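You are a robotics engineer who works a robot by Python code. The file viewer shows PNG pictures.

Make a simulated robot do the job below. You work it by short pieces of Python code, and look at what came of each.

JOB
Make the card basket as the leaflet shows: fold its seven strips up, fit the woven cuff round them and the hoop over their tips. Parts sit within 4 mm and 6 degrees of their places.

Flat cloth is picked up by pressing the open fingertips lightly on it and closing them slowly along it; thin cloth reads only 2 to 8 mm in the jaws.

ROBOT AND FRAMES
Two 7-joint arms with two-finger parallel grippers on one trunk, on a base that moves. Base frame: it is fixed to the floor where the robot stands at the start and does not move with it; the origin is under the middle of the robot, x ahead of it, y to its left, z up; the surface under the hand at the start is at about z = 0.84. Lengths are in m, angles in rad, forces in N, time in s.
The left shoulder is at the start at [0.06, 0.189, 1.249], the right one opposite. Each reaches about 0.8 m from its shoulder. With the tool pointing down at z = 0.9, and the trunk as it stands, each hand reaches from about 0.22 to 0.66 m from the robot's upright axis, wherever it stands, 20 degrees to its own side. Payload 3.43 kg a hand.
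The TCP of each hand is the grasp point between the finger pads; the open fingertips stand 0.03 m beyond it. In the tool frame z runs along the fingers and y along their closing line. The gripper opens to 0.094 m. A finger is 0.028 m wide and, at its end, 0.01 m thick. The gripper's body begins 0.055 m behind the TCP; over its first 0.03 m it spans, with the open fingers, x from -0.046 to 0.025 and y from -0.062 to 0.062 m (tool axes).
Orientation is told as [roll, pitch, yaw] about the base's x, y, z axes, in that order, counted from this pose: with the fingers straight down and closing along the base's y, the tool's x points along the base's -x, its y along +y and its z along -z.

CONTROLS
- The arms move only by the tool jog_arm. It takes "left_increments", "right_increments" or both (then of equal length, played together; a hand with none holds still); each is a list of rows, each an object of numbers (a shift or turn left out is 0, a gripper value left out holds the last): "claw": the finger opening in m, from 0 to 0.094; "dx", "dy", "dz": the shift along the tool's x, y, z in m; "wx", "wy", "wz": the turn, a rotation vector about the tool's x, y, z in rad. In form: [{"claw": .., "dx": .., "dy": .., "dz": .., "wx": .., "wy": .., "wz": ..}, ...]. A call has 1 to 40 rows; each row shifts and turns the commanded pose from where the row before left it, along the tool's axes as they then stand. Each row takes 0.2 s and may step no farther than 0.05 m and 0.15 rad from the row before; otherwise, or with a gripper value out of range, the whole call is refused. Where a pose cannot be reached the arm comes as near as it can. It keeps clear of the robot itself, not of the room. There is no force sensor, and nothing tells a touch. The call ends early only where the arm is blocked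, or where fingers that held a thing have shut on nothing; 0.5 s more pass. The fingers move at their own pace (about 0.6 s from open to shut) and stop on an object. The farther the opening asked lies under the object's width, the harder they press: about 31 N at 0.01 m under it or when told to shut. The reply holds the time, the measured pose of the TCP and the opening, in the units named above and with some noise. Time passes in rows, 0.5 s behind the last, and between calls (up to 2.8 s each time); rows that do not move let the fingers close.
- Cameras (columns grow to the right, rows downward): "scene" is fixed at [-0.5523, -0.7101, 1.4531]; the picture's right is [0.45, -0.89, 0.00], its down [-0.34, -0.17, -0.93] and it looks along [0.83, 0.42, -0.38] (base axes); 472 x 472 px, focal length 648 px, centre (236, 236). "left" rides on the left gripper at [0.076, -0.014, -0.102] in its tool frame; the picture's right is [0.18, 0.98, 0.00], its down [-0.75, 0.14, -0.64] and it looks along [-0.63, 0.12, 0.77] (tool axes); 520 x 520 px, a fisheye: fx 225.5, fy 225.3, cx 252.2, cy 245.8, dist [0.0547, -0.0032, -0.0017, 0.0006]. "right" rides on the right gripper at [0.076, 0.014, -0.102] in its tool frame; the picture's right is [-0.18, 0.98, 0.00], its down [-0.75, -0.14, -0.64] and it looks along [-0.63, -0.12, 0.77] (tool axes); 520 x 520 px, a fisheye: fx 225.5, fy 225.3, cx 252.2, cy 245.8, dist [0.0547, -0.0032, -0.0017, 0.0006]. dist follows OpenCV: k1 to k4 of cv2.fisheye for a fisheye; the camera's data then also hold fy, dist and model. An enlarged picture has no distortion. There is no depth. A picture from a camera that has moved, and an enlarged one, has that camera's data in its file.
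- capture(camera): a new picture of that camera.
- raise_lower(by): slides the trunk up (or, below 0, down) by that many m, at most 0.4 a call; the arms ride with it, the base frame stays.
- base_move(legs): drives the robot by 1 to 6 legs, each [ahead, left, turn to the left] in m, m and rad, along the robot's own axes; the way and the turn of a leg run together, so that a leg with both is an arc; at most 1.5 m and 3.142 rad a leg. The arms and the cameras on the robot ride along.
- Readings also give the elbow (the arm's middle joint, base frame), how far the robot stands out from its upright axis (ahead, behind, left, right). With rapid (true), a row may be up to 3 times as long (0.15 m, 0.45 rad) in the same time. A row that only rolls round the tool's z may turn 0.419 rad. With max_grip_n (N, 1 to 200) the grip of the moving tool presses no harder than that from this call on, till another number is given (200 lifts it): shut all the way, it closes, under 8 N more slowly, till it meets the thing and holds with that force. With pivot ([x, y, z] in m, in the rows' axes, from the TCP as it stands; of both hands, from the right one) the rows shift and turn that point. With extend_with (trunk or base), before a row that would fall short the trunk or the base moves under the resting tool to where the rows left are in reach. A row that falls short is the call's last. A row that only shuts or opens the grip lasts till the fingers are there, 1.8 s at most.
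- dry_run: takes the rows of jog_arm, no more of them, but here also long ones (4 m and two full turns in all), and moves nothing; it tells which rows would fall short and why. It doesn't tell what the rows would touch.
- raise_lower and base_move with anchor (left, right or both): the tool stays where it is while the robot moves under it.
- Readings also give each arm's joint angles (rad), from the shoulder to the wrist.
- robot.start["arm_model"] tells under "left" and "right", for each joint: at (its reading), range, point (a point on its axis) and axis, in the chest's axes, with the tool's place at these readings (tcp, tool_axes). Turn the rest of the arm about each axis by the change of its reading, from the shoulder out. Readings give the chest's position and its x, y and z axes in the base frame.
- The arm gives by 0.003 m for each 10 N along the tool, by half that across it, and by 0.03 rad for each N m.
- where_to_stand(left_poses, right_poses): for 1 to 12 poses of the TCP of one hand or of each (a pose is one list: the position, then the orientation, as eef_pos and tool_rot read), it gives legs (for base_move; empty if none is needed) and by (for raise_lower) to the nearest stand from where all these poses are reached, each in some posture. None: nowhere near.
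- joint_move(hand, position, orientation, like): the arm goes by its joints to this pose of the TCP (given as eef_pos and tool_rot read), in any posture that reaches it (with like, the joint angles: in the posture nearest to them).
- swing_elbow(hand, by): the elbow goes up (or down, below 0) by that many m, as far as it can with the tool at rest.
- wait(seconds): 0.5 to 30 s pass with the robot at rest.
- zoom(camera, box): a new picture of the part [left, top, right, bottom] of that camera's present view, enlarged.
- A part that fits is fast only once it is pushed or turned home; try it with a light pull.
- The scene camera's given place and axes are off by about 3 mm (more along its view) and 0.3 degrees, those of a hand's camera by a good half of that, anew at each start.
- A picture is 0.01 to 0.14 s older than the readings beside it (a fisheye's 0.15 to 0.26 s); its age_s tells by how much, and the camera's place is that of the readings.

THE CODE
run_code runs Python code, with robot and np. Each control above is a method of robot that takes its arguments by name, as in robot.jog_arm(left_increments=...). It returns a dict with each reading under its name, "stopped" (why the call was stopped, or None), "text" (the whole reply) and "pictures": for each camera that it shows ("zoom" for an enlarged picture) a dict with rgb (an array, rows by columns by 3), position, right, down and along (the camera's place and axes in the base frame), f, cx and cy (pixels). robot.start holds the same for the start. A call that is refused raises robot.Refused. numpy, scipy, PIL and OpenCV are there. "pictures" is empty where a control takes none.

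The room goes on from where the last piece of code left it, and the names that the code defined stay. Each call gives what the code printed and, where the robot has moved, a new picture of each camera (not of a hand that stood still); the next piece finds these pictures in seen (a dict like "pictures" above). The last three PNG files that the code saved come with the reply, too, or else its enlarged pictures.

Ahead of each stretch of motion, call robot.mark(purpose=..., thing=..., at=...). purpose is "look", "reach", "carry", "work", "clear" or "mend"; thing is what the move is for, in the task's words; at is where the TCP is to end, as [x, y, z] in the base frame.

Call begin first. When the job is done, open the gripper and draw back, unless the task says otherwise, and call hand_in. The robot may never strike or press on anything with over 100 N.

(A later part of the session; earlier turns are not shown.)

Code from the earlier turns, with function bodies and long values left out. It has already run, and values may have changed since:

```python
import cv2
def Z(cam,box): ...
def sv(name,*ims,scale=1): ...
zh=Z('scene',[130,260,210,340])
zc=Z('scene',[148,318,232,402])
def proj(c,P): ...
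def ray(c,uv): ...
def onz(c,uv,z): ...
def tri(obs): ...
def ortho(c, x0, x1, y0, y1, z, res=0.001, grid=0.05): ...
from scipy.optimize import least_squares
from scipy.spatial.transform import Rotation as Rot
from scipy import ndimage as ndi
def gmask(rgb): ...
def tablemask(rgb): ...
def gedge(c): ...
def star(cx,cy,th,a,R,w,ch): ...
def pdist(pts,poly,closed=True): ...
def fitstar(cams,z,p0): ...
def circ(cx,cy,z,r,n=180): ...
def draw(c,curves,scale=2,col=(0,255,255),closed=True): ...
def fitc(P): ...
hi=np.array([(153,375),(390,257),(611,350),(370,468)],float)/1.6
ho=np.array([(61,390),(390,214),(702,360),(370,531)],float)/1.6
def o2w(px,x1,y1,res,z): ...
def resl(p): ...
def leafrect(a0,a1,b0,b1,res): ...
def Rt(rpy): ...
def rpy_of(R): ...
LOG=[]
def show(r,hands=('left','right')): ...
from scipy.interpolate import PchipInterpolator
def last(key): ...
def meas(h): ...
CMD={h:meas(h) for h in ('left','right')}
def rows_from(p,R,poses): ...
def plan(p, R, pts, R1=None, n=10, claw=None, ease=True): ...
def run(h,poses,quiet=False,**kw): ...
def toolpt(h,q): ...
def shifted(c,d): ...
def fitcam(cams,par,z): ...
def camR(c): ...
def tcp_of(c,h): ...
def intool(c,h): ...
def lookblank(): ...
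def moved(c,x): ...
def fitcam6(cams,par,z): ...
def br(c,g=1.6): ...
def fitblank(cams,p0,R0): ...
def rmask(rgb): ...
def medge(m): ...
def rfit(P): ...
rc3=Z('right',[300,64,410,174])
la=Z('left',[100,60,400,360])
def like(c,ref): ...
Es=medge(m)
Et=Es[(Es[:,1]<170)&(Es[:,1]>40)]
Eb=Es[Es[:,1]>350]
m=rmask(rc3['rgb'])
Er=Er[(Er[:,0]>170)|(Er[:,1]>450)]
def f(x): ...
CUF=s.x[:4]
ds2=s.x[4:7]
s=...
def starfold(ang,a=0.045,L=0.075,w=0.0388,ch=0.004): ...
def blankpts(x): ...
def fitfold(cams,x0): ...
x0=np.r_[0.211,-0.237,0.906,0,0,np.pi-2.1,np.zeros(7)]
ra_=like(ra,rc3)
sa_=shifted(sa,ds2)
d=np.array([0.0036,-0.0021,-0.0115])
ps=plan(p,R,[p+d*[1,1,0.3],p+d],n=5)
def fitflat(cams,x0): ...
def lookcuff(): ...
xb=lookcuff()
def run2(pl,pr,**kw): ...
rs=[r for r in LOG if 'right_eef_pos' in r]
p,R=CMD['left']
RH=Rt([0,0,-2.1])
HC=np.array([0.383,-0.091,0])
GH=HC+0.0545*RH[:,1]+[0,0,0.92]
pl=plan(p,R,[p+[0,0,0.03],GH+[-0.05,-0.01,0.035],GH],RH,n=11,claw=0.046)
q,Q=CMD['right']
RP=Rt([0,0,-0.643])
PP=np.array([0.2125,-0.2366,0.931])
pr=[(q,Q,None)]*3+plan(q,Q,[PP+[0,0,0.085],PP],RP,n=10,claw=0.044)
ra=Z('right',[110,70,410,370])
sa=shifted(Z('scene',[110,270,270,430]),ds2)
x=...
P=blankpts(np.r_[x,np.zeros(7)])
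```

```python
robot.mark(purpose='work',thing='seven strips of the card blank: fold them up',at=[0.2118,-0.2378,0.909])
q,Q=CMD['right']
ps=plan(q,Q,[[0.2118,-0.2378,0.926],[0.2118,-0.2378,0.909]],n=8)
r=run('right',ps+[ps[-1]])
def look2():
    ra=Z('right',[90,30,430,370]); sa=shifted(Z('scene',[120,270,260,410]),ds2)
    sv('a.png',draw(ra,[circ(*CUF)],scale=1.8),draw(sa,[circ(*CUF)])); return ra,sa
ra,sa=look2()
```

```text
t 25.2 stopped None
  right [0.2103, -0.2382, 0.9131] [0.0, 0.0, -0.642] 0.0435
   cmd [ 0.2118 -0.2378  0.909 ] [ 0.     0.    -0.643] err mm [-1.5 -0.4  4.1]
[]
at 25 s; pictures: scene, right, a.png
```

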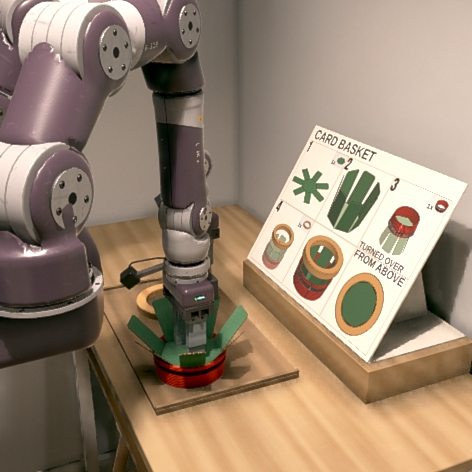

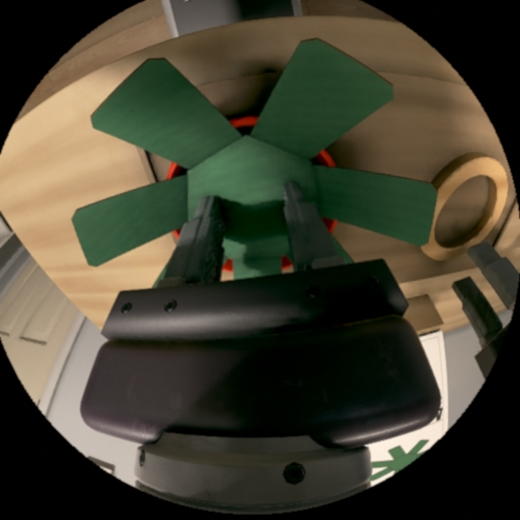

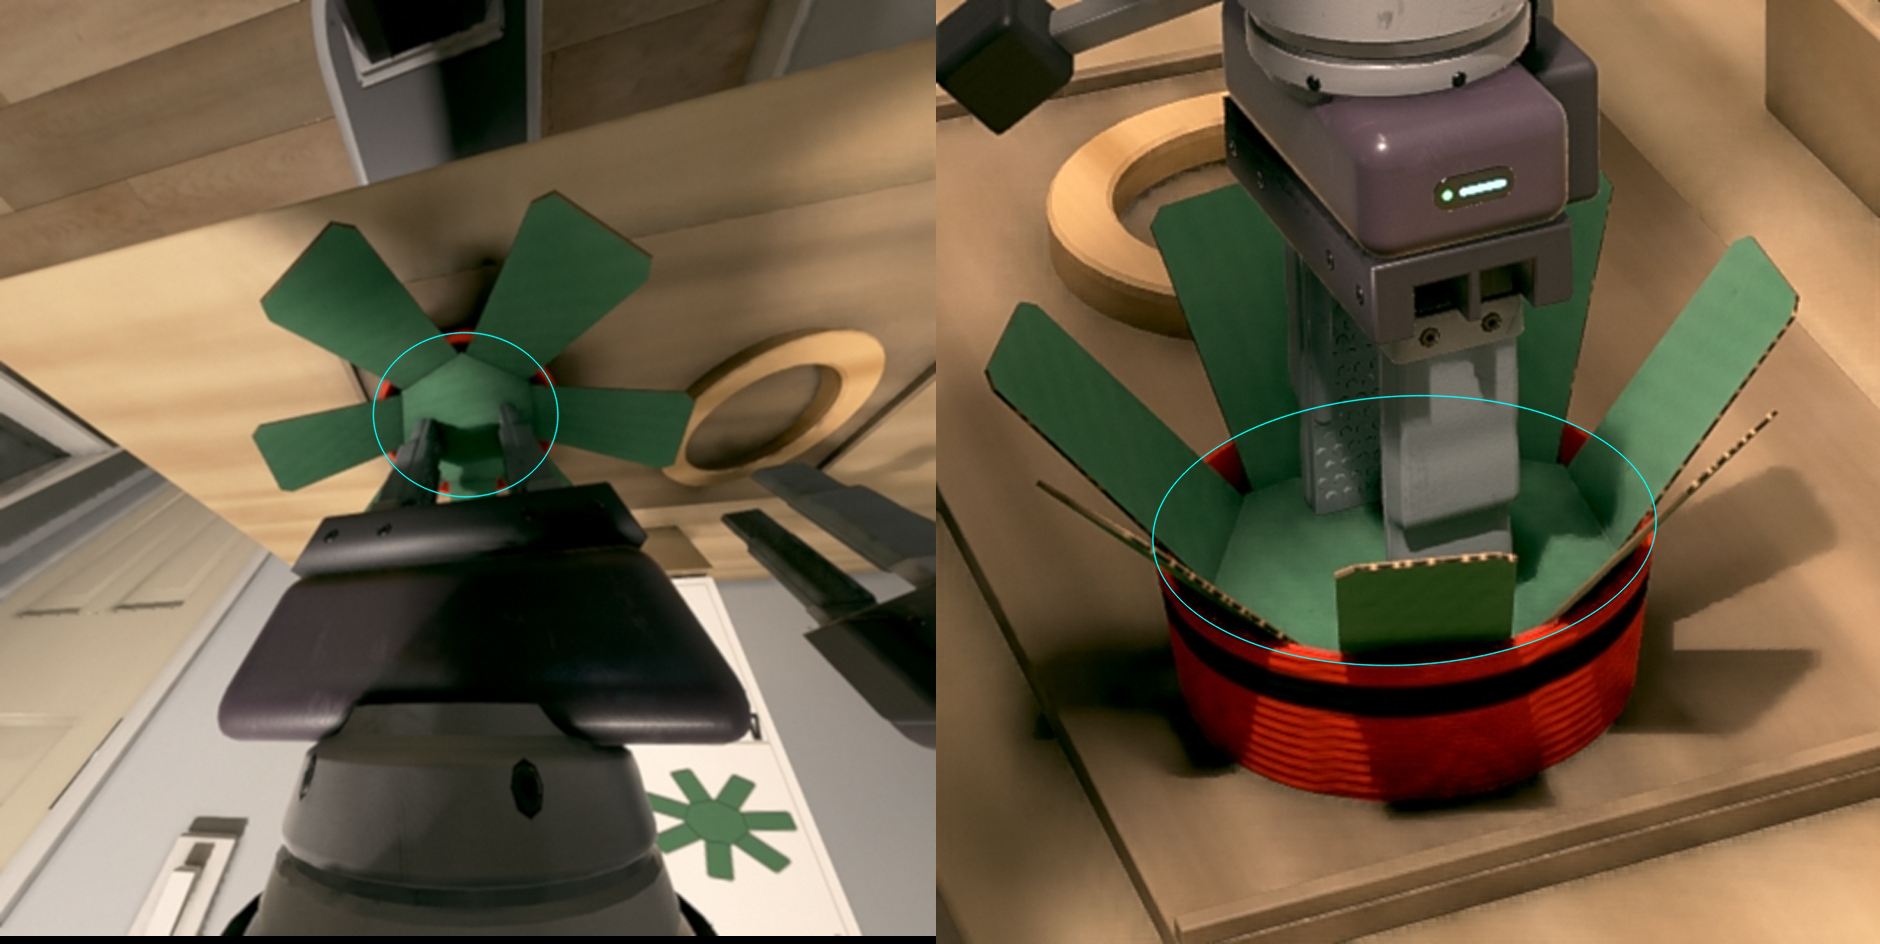

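```python
robot.mark(purpose='work',thing='seven strips of the card blank: fold them up',at=[0.2115,-0.2375,0.887])
q,Q=CMD['right']
ps=plan(q,Q,[[0.2115,-0.2375,0.887]],n=7)
r=run('right',ps+[ps[-1]])
def look2():
    ra=Z('right',[110,70,400,360]); sa=shifted(Z('scene',[130,280,250,400]),ds2)
    sv('a.png',draw(ra,[circ(*CUF)],scale=1.8),draw(sa,[circ(*CUF)])); return ra,sa
ra,sa=look2()
```

```text
t 26.8 stopped None
  right [0.2118, -0.2367, 0.8905] [-0.001, 0.003, -0.643] 0.0432
   cmd [ 0.2115 -0.2375  0.887 ] [ 0.     0.    -0.643] err mm [0.3 0.8 3.5]
[]
at 27 s; pictures: scene, right, a.png
```

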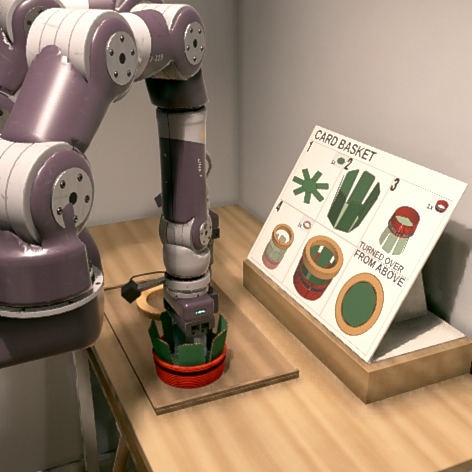

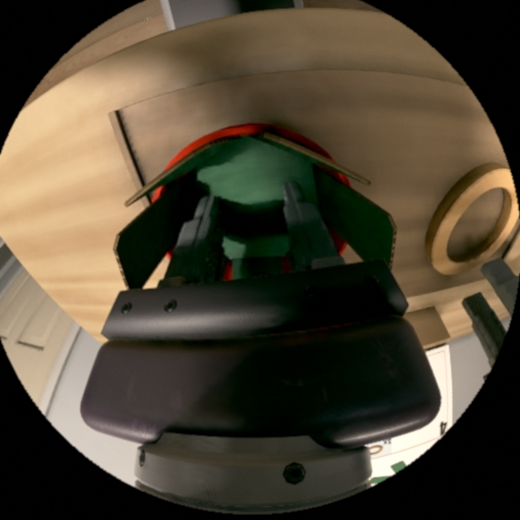

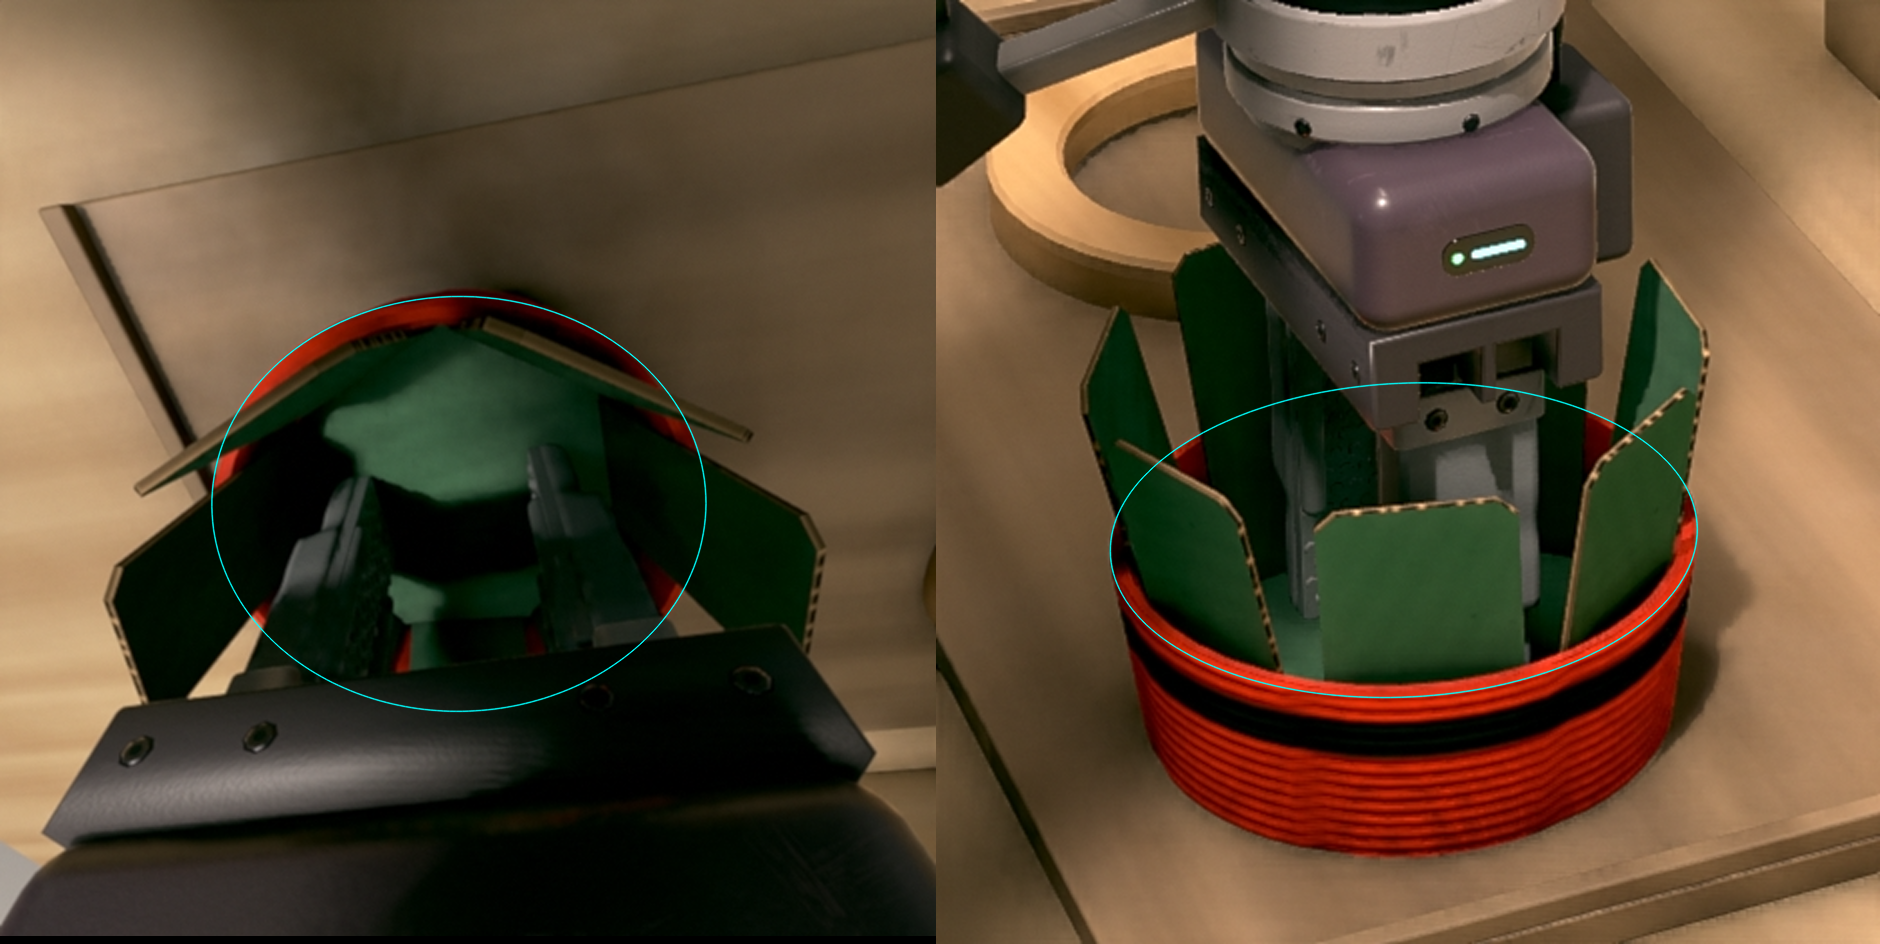

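```python
robot.mark(purpose='work',thing='woven cuff round the strips: press home',at=[0.2113,-0.2375,0.879])
q,Q=CMD['right']
ps=plan(q,Q,[[0.2113,-0.2375,0.8735]],n=6)
r=run('right',ps+[ps[-1]])
ra,sa=look2()
```

```text
t 28.3 stopped None
  right [0.2122, -0.2371, 0.8804] [0.0, 0.001, -0.643] 0.0434
   cmd [ 0.2113 -0.2375  0.8735] [ 0.     0.    -0.643] err mm [0.9 0.4 6.9]
[]
at 28 s; pictures: scene, right, a.png
```

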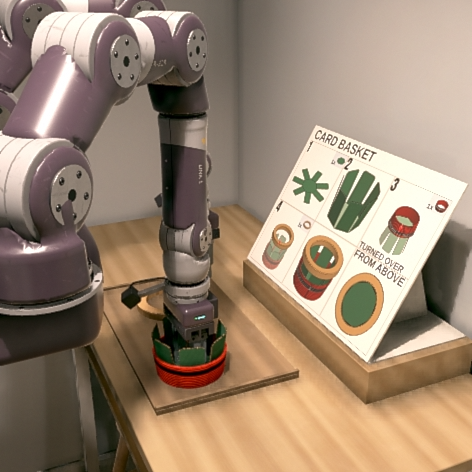

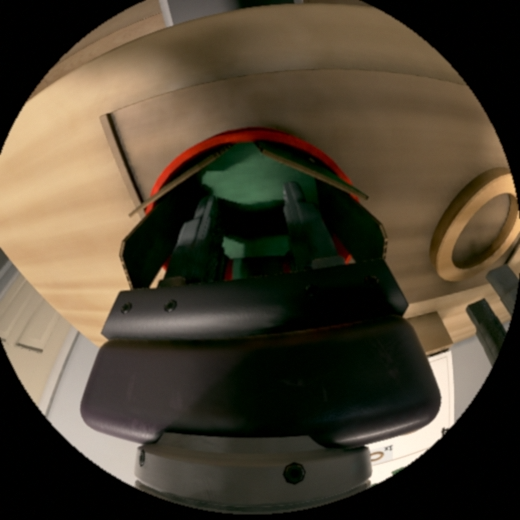

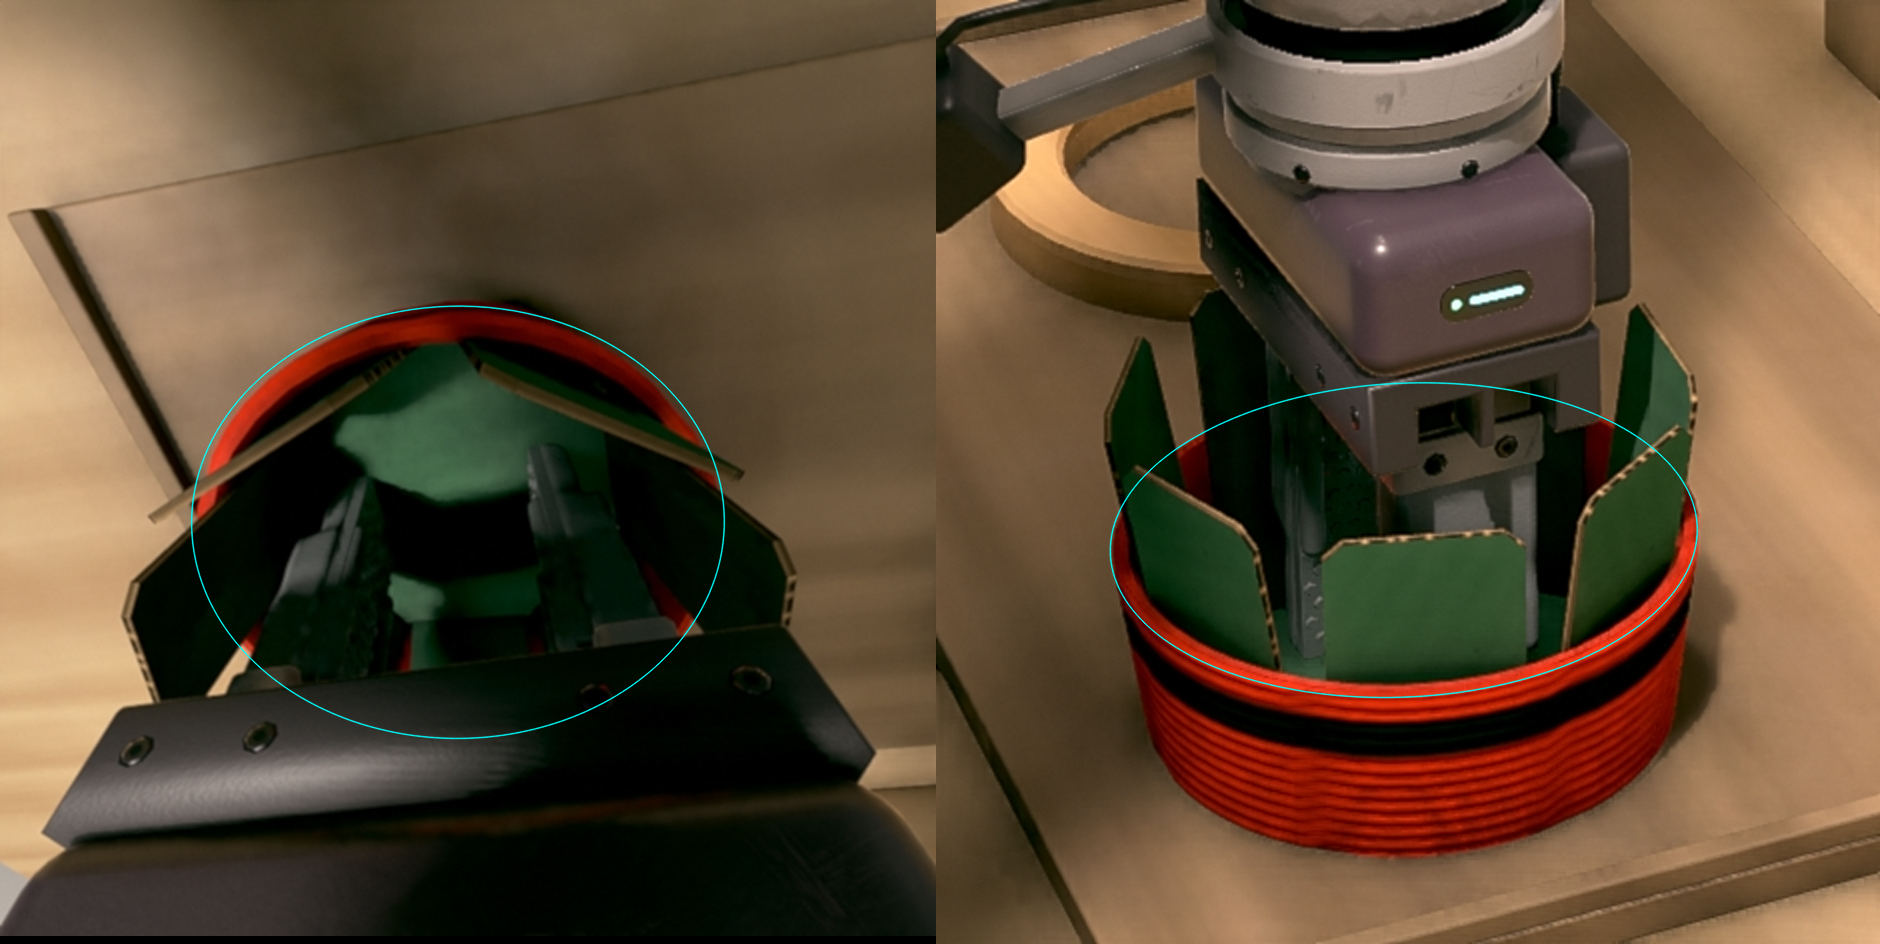

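```python
W=np.array([0.135,-0.385,0.995])
robot.mark(purpose='clear',thing='basket with its cuff',at=W.tolist())
q,Q=CMD['right']
def spline(p,R,pts,R1=None,n=12,claw=None):
    C=np.array([p]+[np.array(x,float) for x in pts]); s=np.r_[0,np.cumsum(np.linalg.norm(np.diff(C,axis=0),axis=1))]; f=PchipInterpolator(s/s[-1],C)
    R1=R if R1 is None else R1; w=Rot.from_matrix(R.T@R1).as_rotvec()
    return [(f(t),R@Rot.from_rotvec(w*t).as_matrix(),claw) for t in (1-np.cos(np.pi*np.arange(1,n+1)/n))/2]
ps=spline(q,Q,[[q[0],q[1],0.958],[q[0]-0.015,q[1]-0.03,0.99],W],n=16)
r=run('right',ps+[ps[-1]])
uv=proj(robot.capture(camera='right')['pictures']['right'],circ(CUF[0],CUF[1],0.9,0.075)); print(uv.min(0),uv.max(0))
rb=Z('right',[*(uv.min(0)-5),*(uv.max(0)+5)]); sb=shifted(Z('scene',[140,298,240,398]),ds2); lh3=Z('left',[100,72,290,262])
sv('a.png',draw(rb,[circ(*CUF)],scale=1.8),draw(sb,[circ(*CUF)])); sv('b.png',lh3,scale=2)
```

```text
t 32.0 stopped None
  right [0.1334, -0.3865, 0.9988] [0.0, 0.003, -0.643] 0.0434
   cmd [ 0.135 -0.385  0.995] [ 0.     0.    -0.643] err mm [-1.6 -1.5  3.8]
[]
[347.9405  49.0157] [469.8691 195.0994]
at 32 s; pictures: scene, right, a.png, b.png
```

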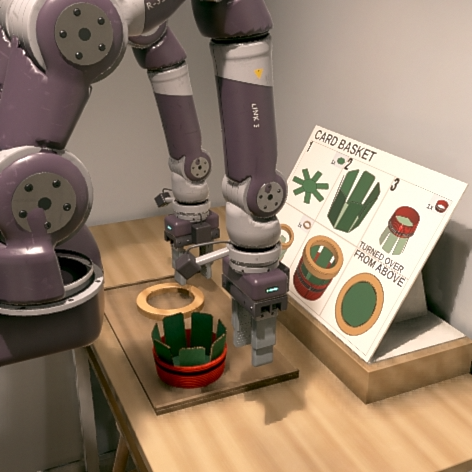

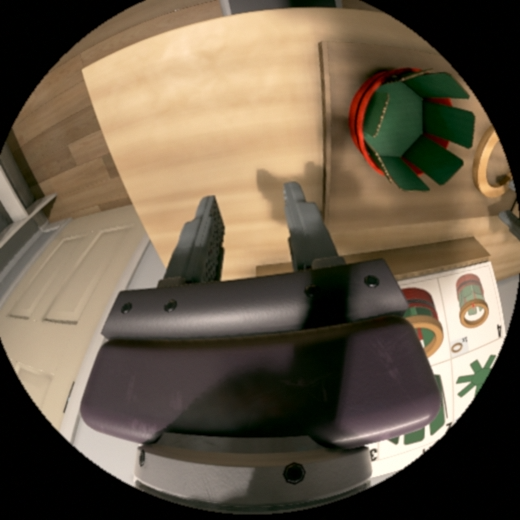

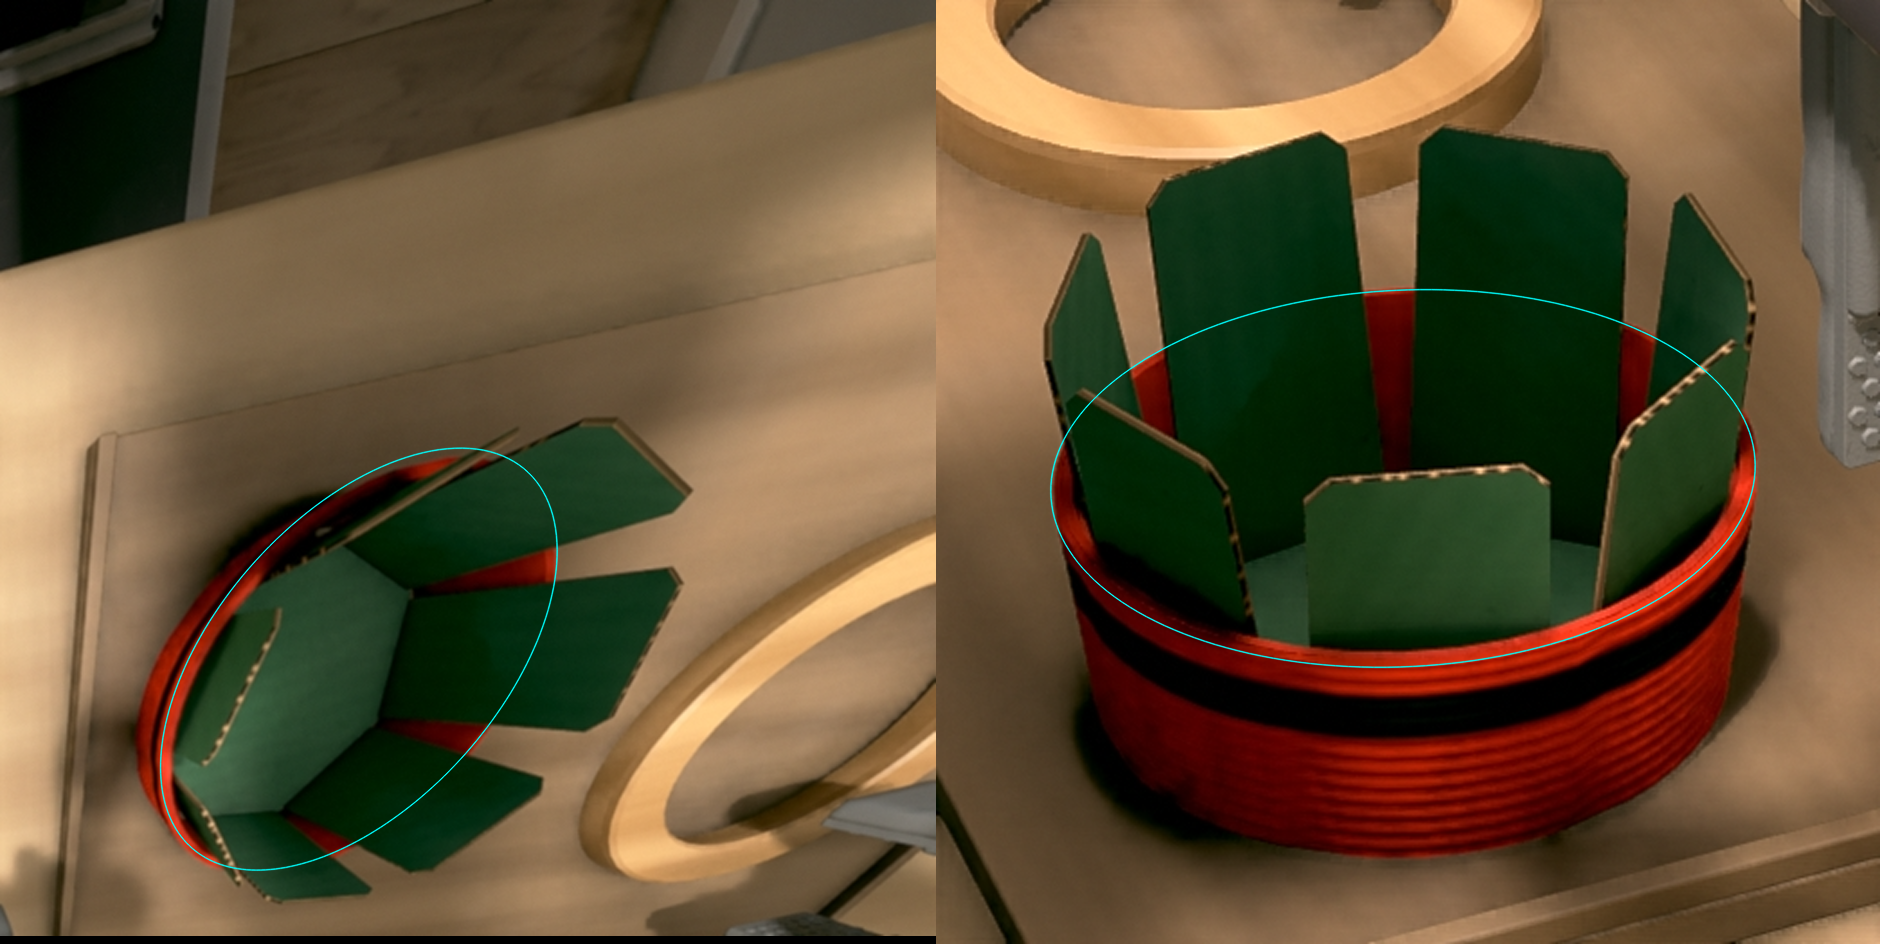

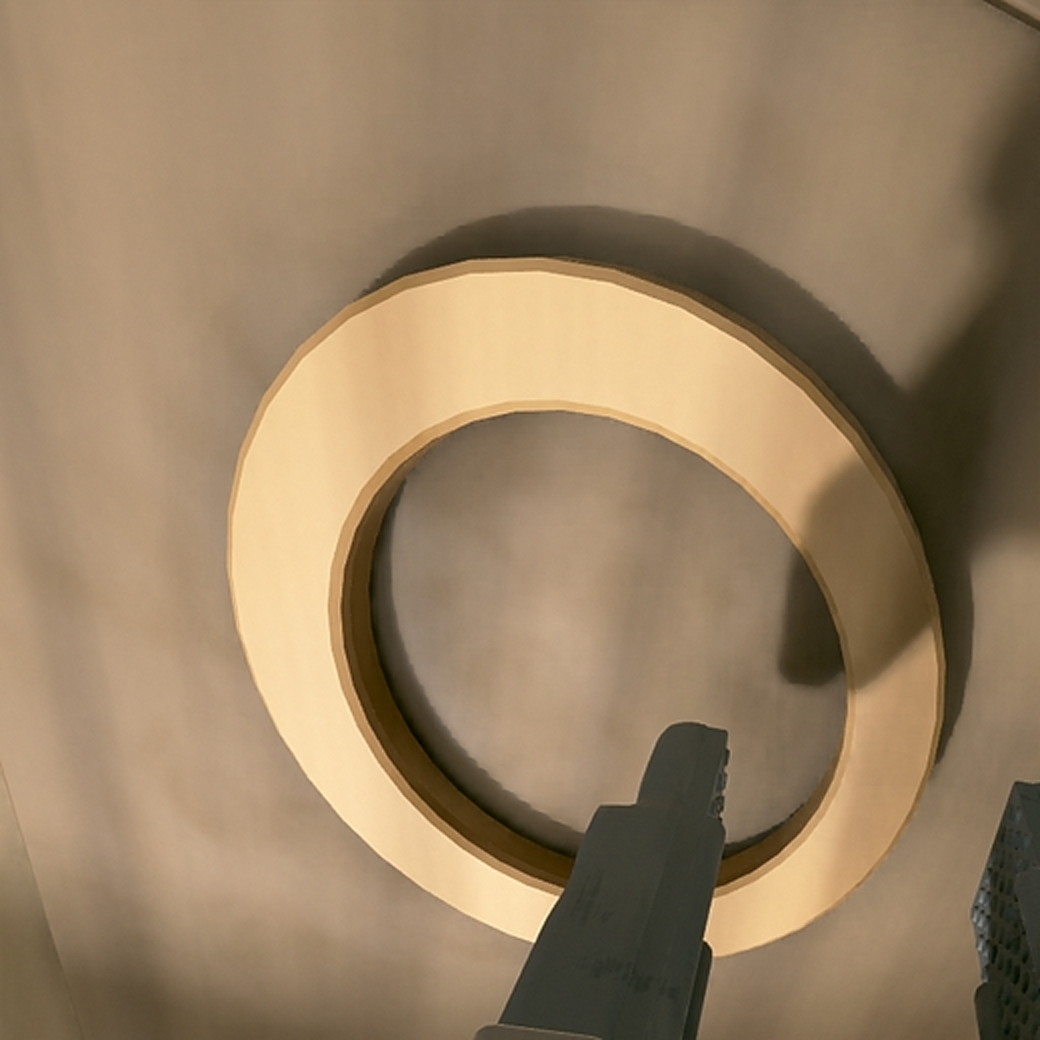

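```python
tips=np.array([(1321,131),(1163,179),(1086,234),(1046,326),(1080,391),(1208,459),(1329,479),(1523,466),(1629,428),(1733,342),(1750,279),(1688,194),(1609,151),(1443,125)],float); tips[:,0]-=936; tips/=2
idx=np.array([[7*k+2,7*k+3] for k in range(7)]).ravel()
rp=np.array([(410,593),(380,722),(284,811),(614,716),(680,583),(690,491),(615,420),(279,610),(205,765)],float)/1.8
def f(x):
    P=blankpts(x); return np.r_[(proj(sb,P[idx])-tips).ravel(),(x[:2]-CUF[:2])/0.0007,x[3:5]/0.01,(x[6:]-x[6:].mean())/0.03]
s=least_squares(f,np.r_[CUF[:2],0.849,0,0,1.045,np.full(7,1.43)],x_scale=0.001); xb=s.x; print(xb[:6],np.degrees(xb[6:]),np.abs(s.fun).max())
P=blankpts(xb); TIPC=fitc(P[idx]); print('tips',TIPC,P[idx][:,2].mean(),np.hypot(*(P[idx][:,:2]-TIPC[:2]).T))
sv('a.png',draw(rb,[P],scale=1.8),draw(sb,[P]))
# hoop: edges of its flat top
hto=np.array([(234,540),(262,415),(356,303),(472,272),(612,281),(752,347),(868,470),(935,615),(927,775),(310,780),(455,907),(245,650)],float)/2
hti=np.array([(329,590),(362,490),(452,415),(550,401),(662,426),(757,490),(846,630),(854,720),(385,773),(490,866)],float)/2
for z in (0.860,0.863,0.866): print(z,fitc(onz(lh3,hto,z)),fitc(onz(lh3,hti,z)),fitc(onz(shifted(zh,ds2),ho,z)),fitc(onz(shifted(zh,ds2),hi,z)))
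print(tcp_of(lh3,'left')[0],rpy_of(tcp_of(lh3,'left')[1]),meas('left')[0],CMD['left'][0])
```

```text
[ 0.2115 -0.2376  0.8489  0.0027 -0.0019  1.0492] [80.6135 80.4083 80.9854 81.6569 82.0024 81.4621 80.6301] 1.231407632342382
tips [ 0.2116 -0.2369  0.0587] 0.9229921178248244 [0.0585 0.0583 0.0587 0.0589 0.0585 0.059  0.0585 0.0588 0.0585 0.0584 0.0589 0.0584 0.0591 0.0587]
0.86 [ 0.3852 -0.0923  0.0654] [ 0.385  -0.0923  0.0494] [ 0.3874 -0.0888  0.0678] [ 0.3893 -0.0875  0.0468]
0.863 [ 0.3865 -0.0914  0.0642] [ 0.3863 -0.0914  0.0485] [ 0.3826 -0.0919  0.0674] [ 0.3845 -0.0907  0.0466]
0.866 [ 0.3878 -0.0905  0.063 ] [ 0.3876 -0.0905  0.0476] [ 0.3778 -0.0951  0.0671] [ 0.3797 -0.0939  0.0464]
[ 0.4286 -0.1172  0.9196] [-0.005  -0.0044 -2.0978] [ 0.4281 -0.117   0.921 ] [ 0.43   -0.1185  0.92  ]
at 32 s; pictures: a.png
```

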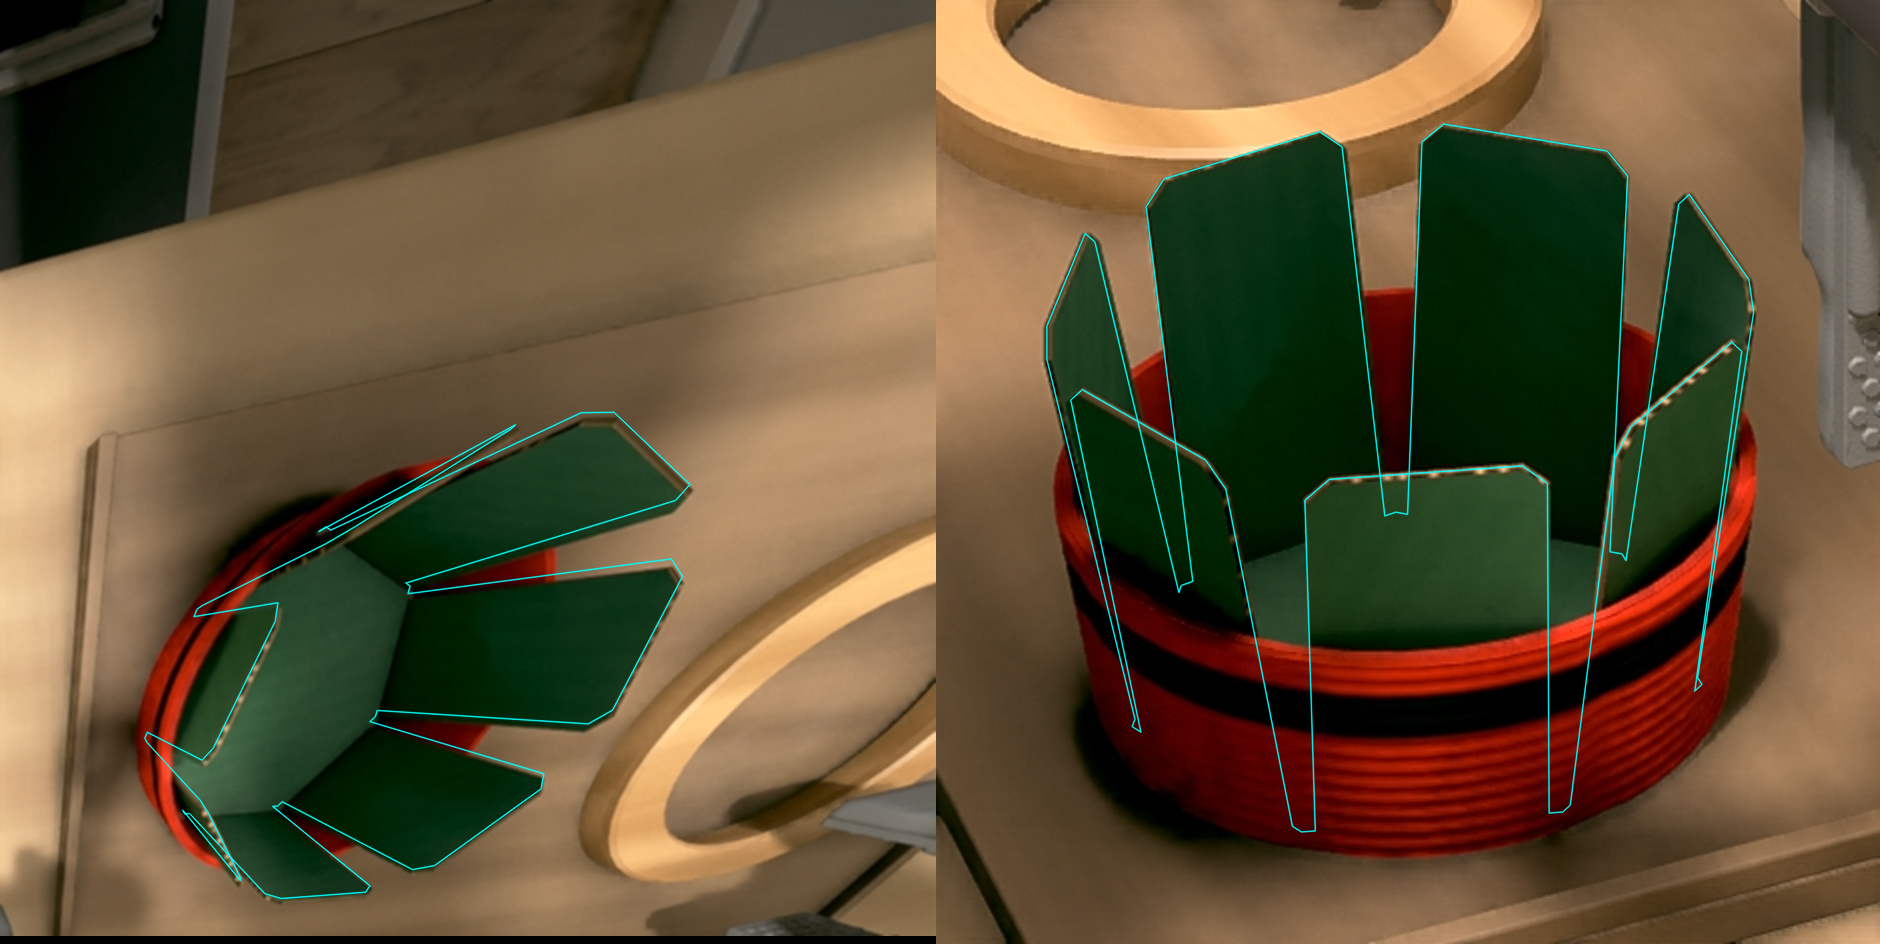

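```python
p,R=CMD['left']; g=p+R[:,1]*0.005+R[:,0]*0.0005; g[2]=0.880
robot.mark(purpose='reach',thing='hoop',at=g.tolist())
RH=Rt([0.003,0.003,-2.1])
ps=plan(p,R,[g+[0,0,0.025],g],RH,n=6,claw=0.036)
r=run('left',ps+[ps[-1],(g,RH,0.0),(g,RH,0.0)],max_grip_n=28)
la=Z('left',[70,70,300,300]); sa=shifted(Z('scene',[128,250,218,340]),ds2)
sv('a.png',la,sa,scale=1.8)
```

```text
t 34.6 stopped None
  left [0.4327, -0.1195, 0.8798] [0.001, 0.0, -2.099] 0.0003
   cmd [ 0.4346 -0.1206  0.88  ] [ 0.003  0.003 -2.1  ] err mm [-1.9134  1.1067 -0.2   ]
[]
at 35 s; pictures: scene, left, a.png
```

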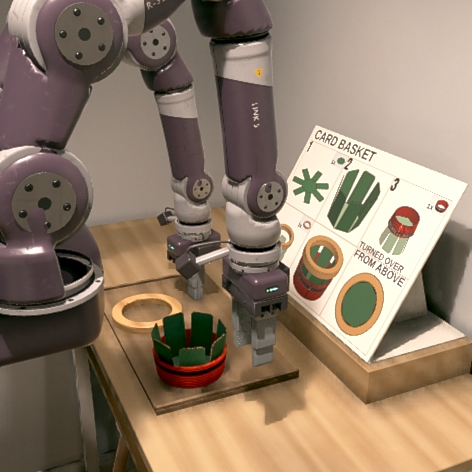

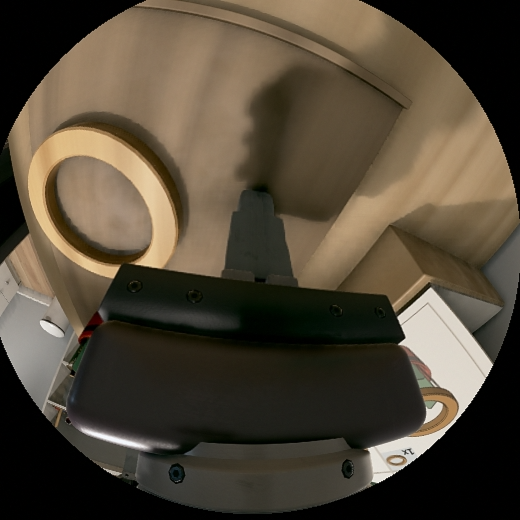

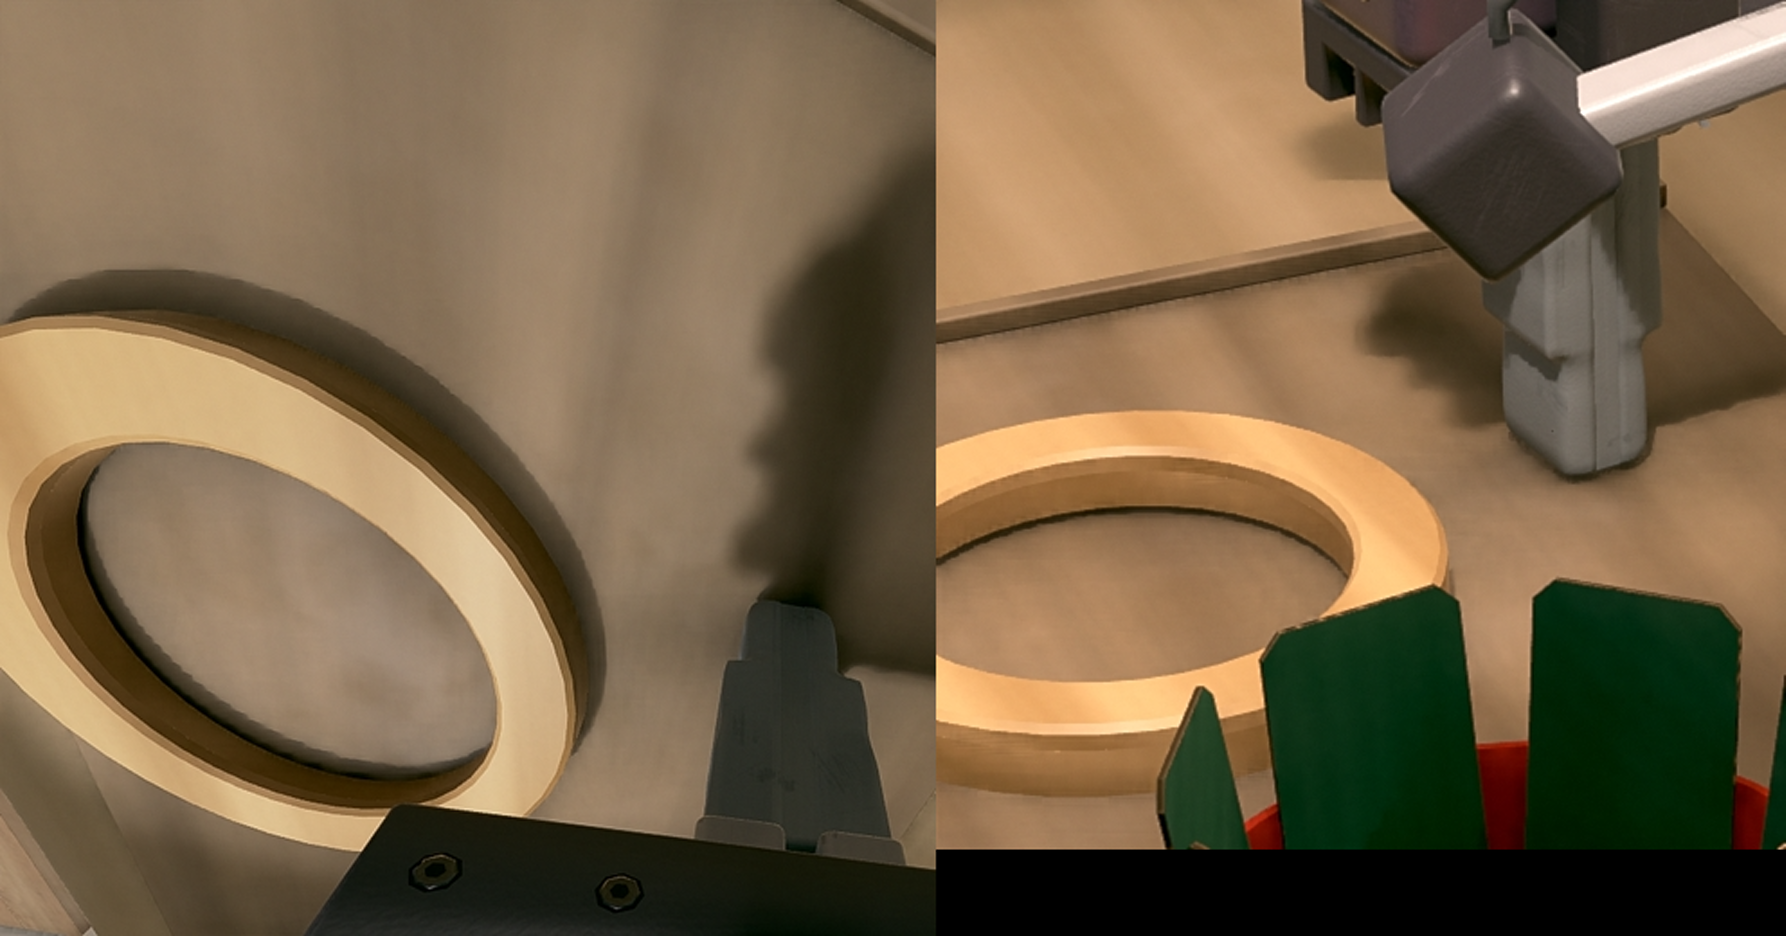

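```python
r=robot.wait(seconds=0.5); show(r,('left',))
lh4=Z('left',[20,112,195,287]); sh4=shifted(Z('scene',[106,270,188,352]),ds2); sf4=shifted(Z('scene',[178,275,212,309]),ds2); rh4=Z('right',[440,90,520,190])
sv('a.png',ortho(seen['left'],0.26,0.44,-0.15,0.03,0.860,0.0002,0.02),cv2.resize(lh4['rgb'],None,fx=2,fy=2,interpolation=cv2.INTER_CUBIC)); sv('b.png',sh4,sf4,scale=2); sv('c.png',rh4,scale=2)
```

```text
t 35.1 stopped None
  left [0.4327, -0.1195, 0.8798] [0.001, 0.0, -2.099] 0.0003
at 35 s; pictures: scene, a.png, b.png, c.png
```

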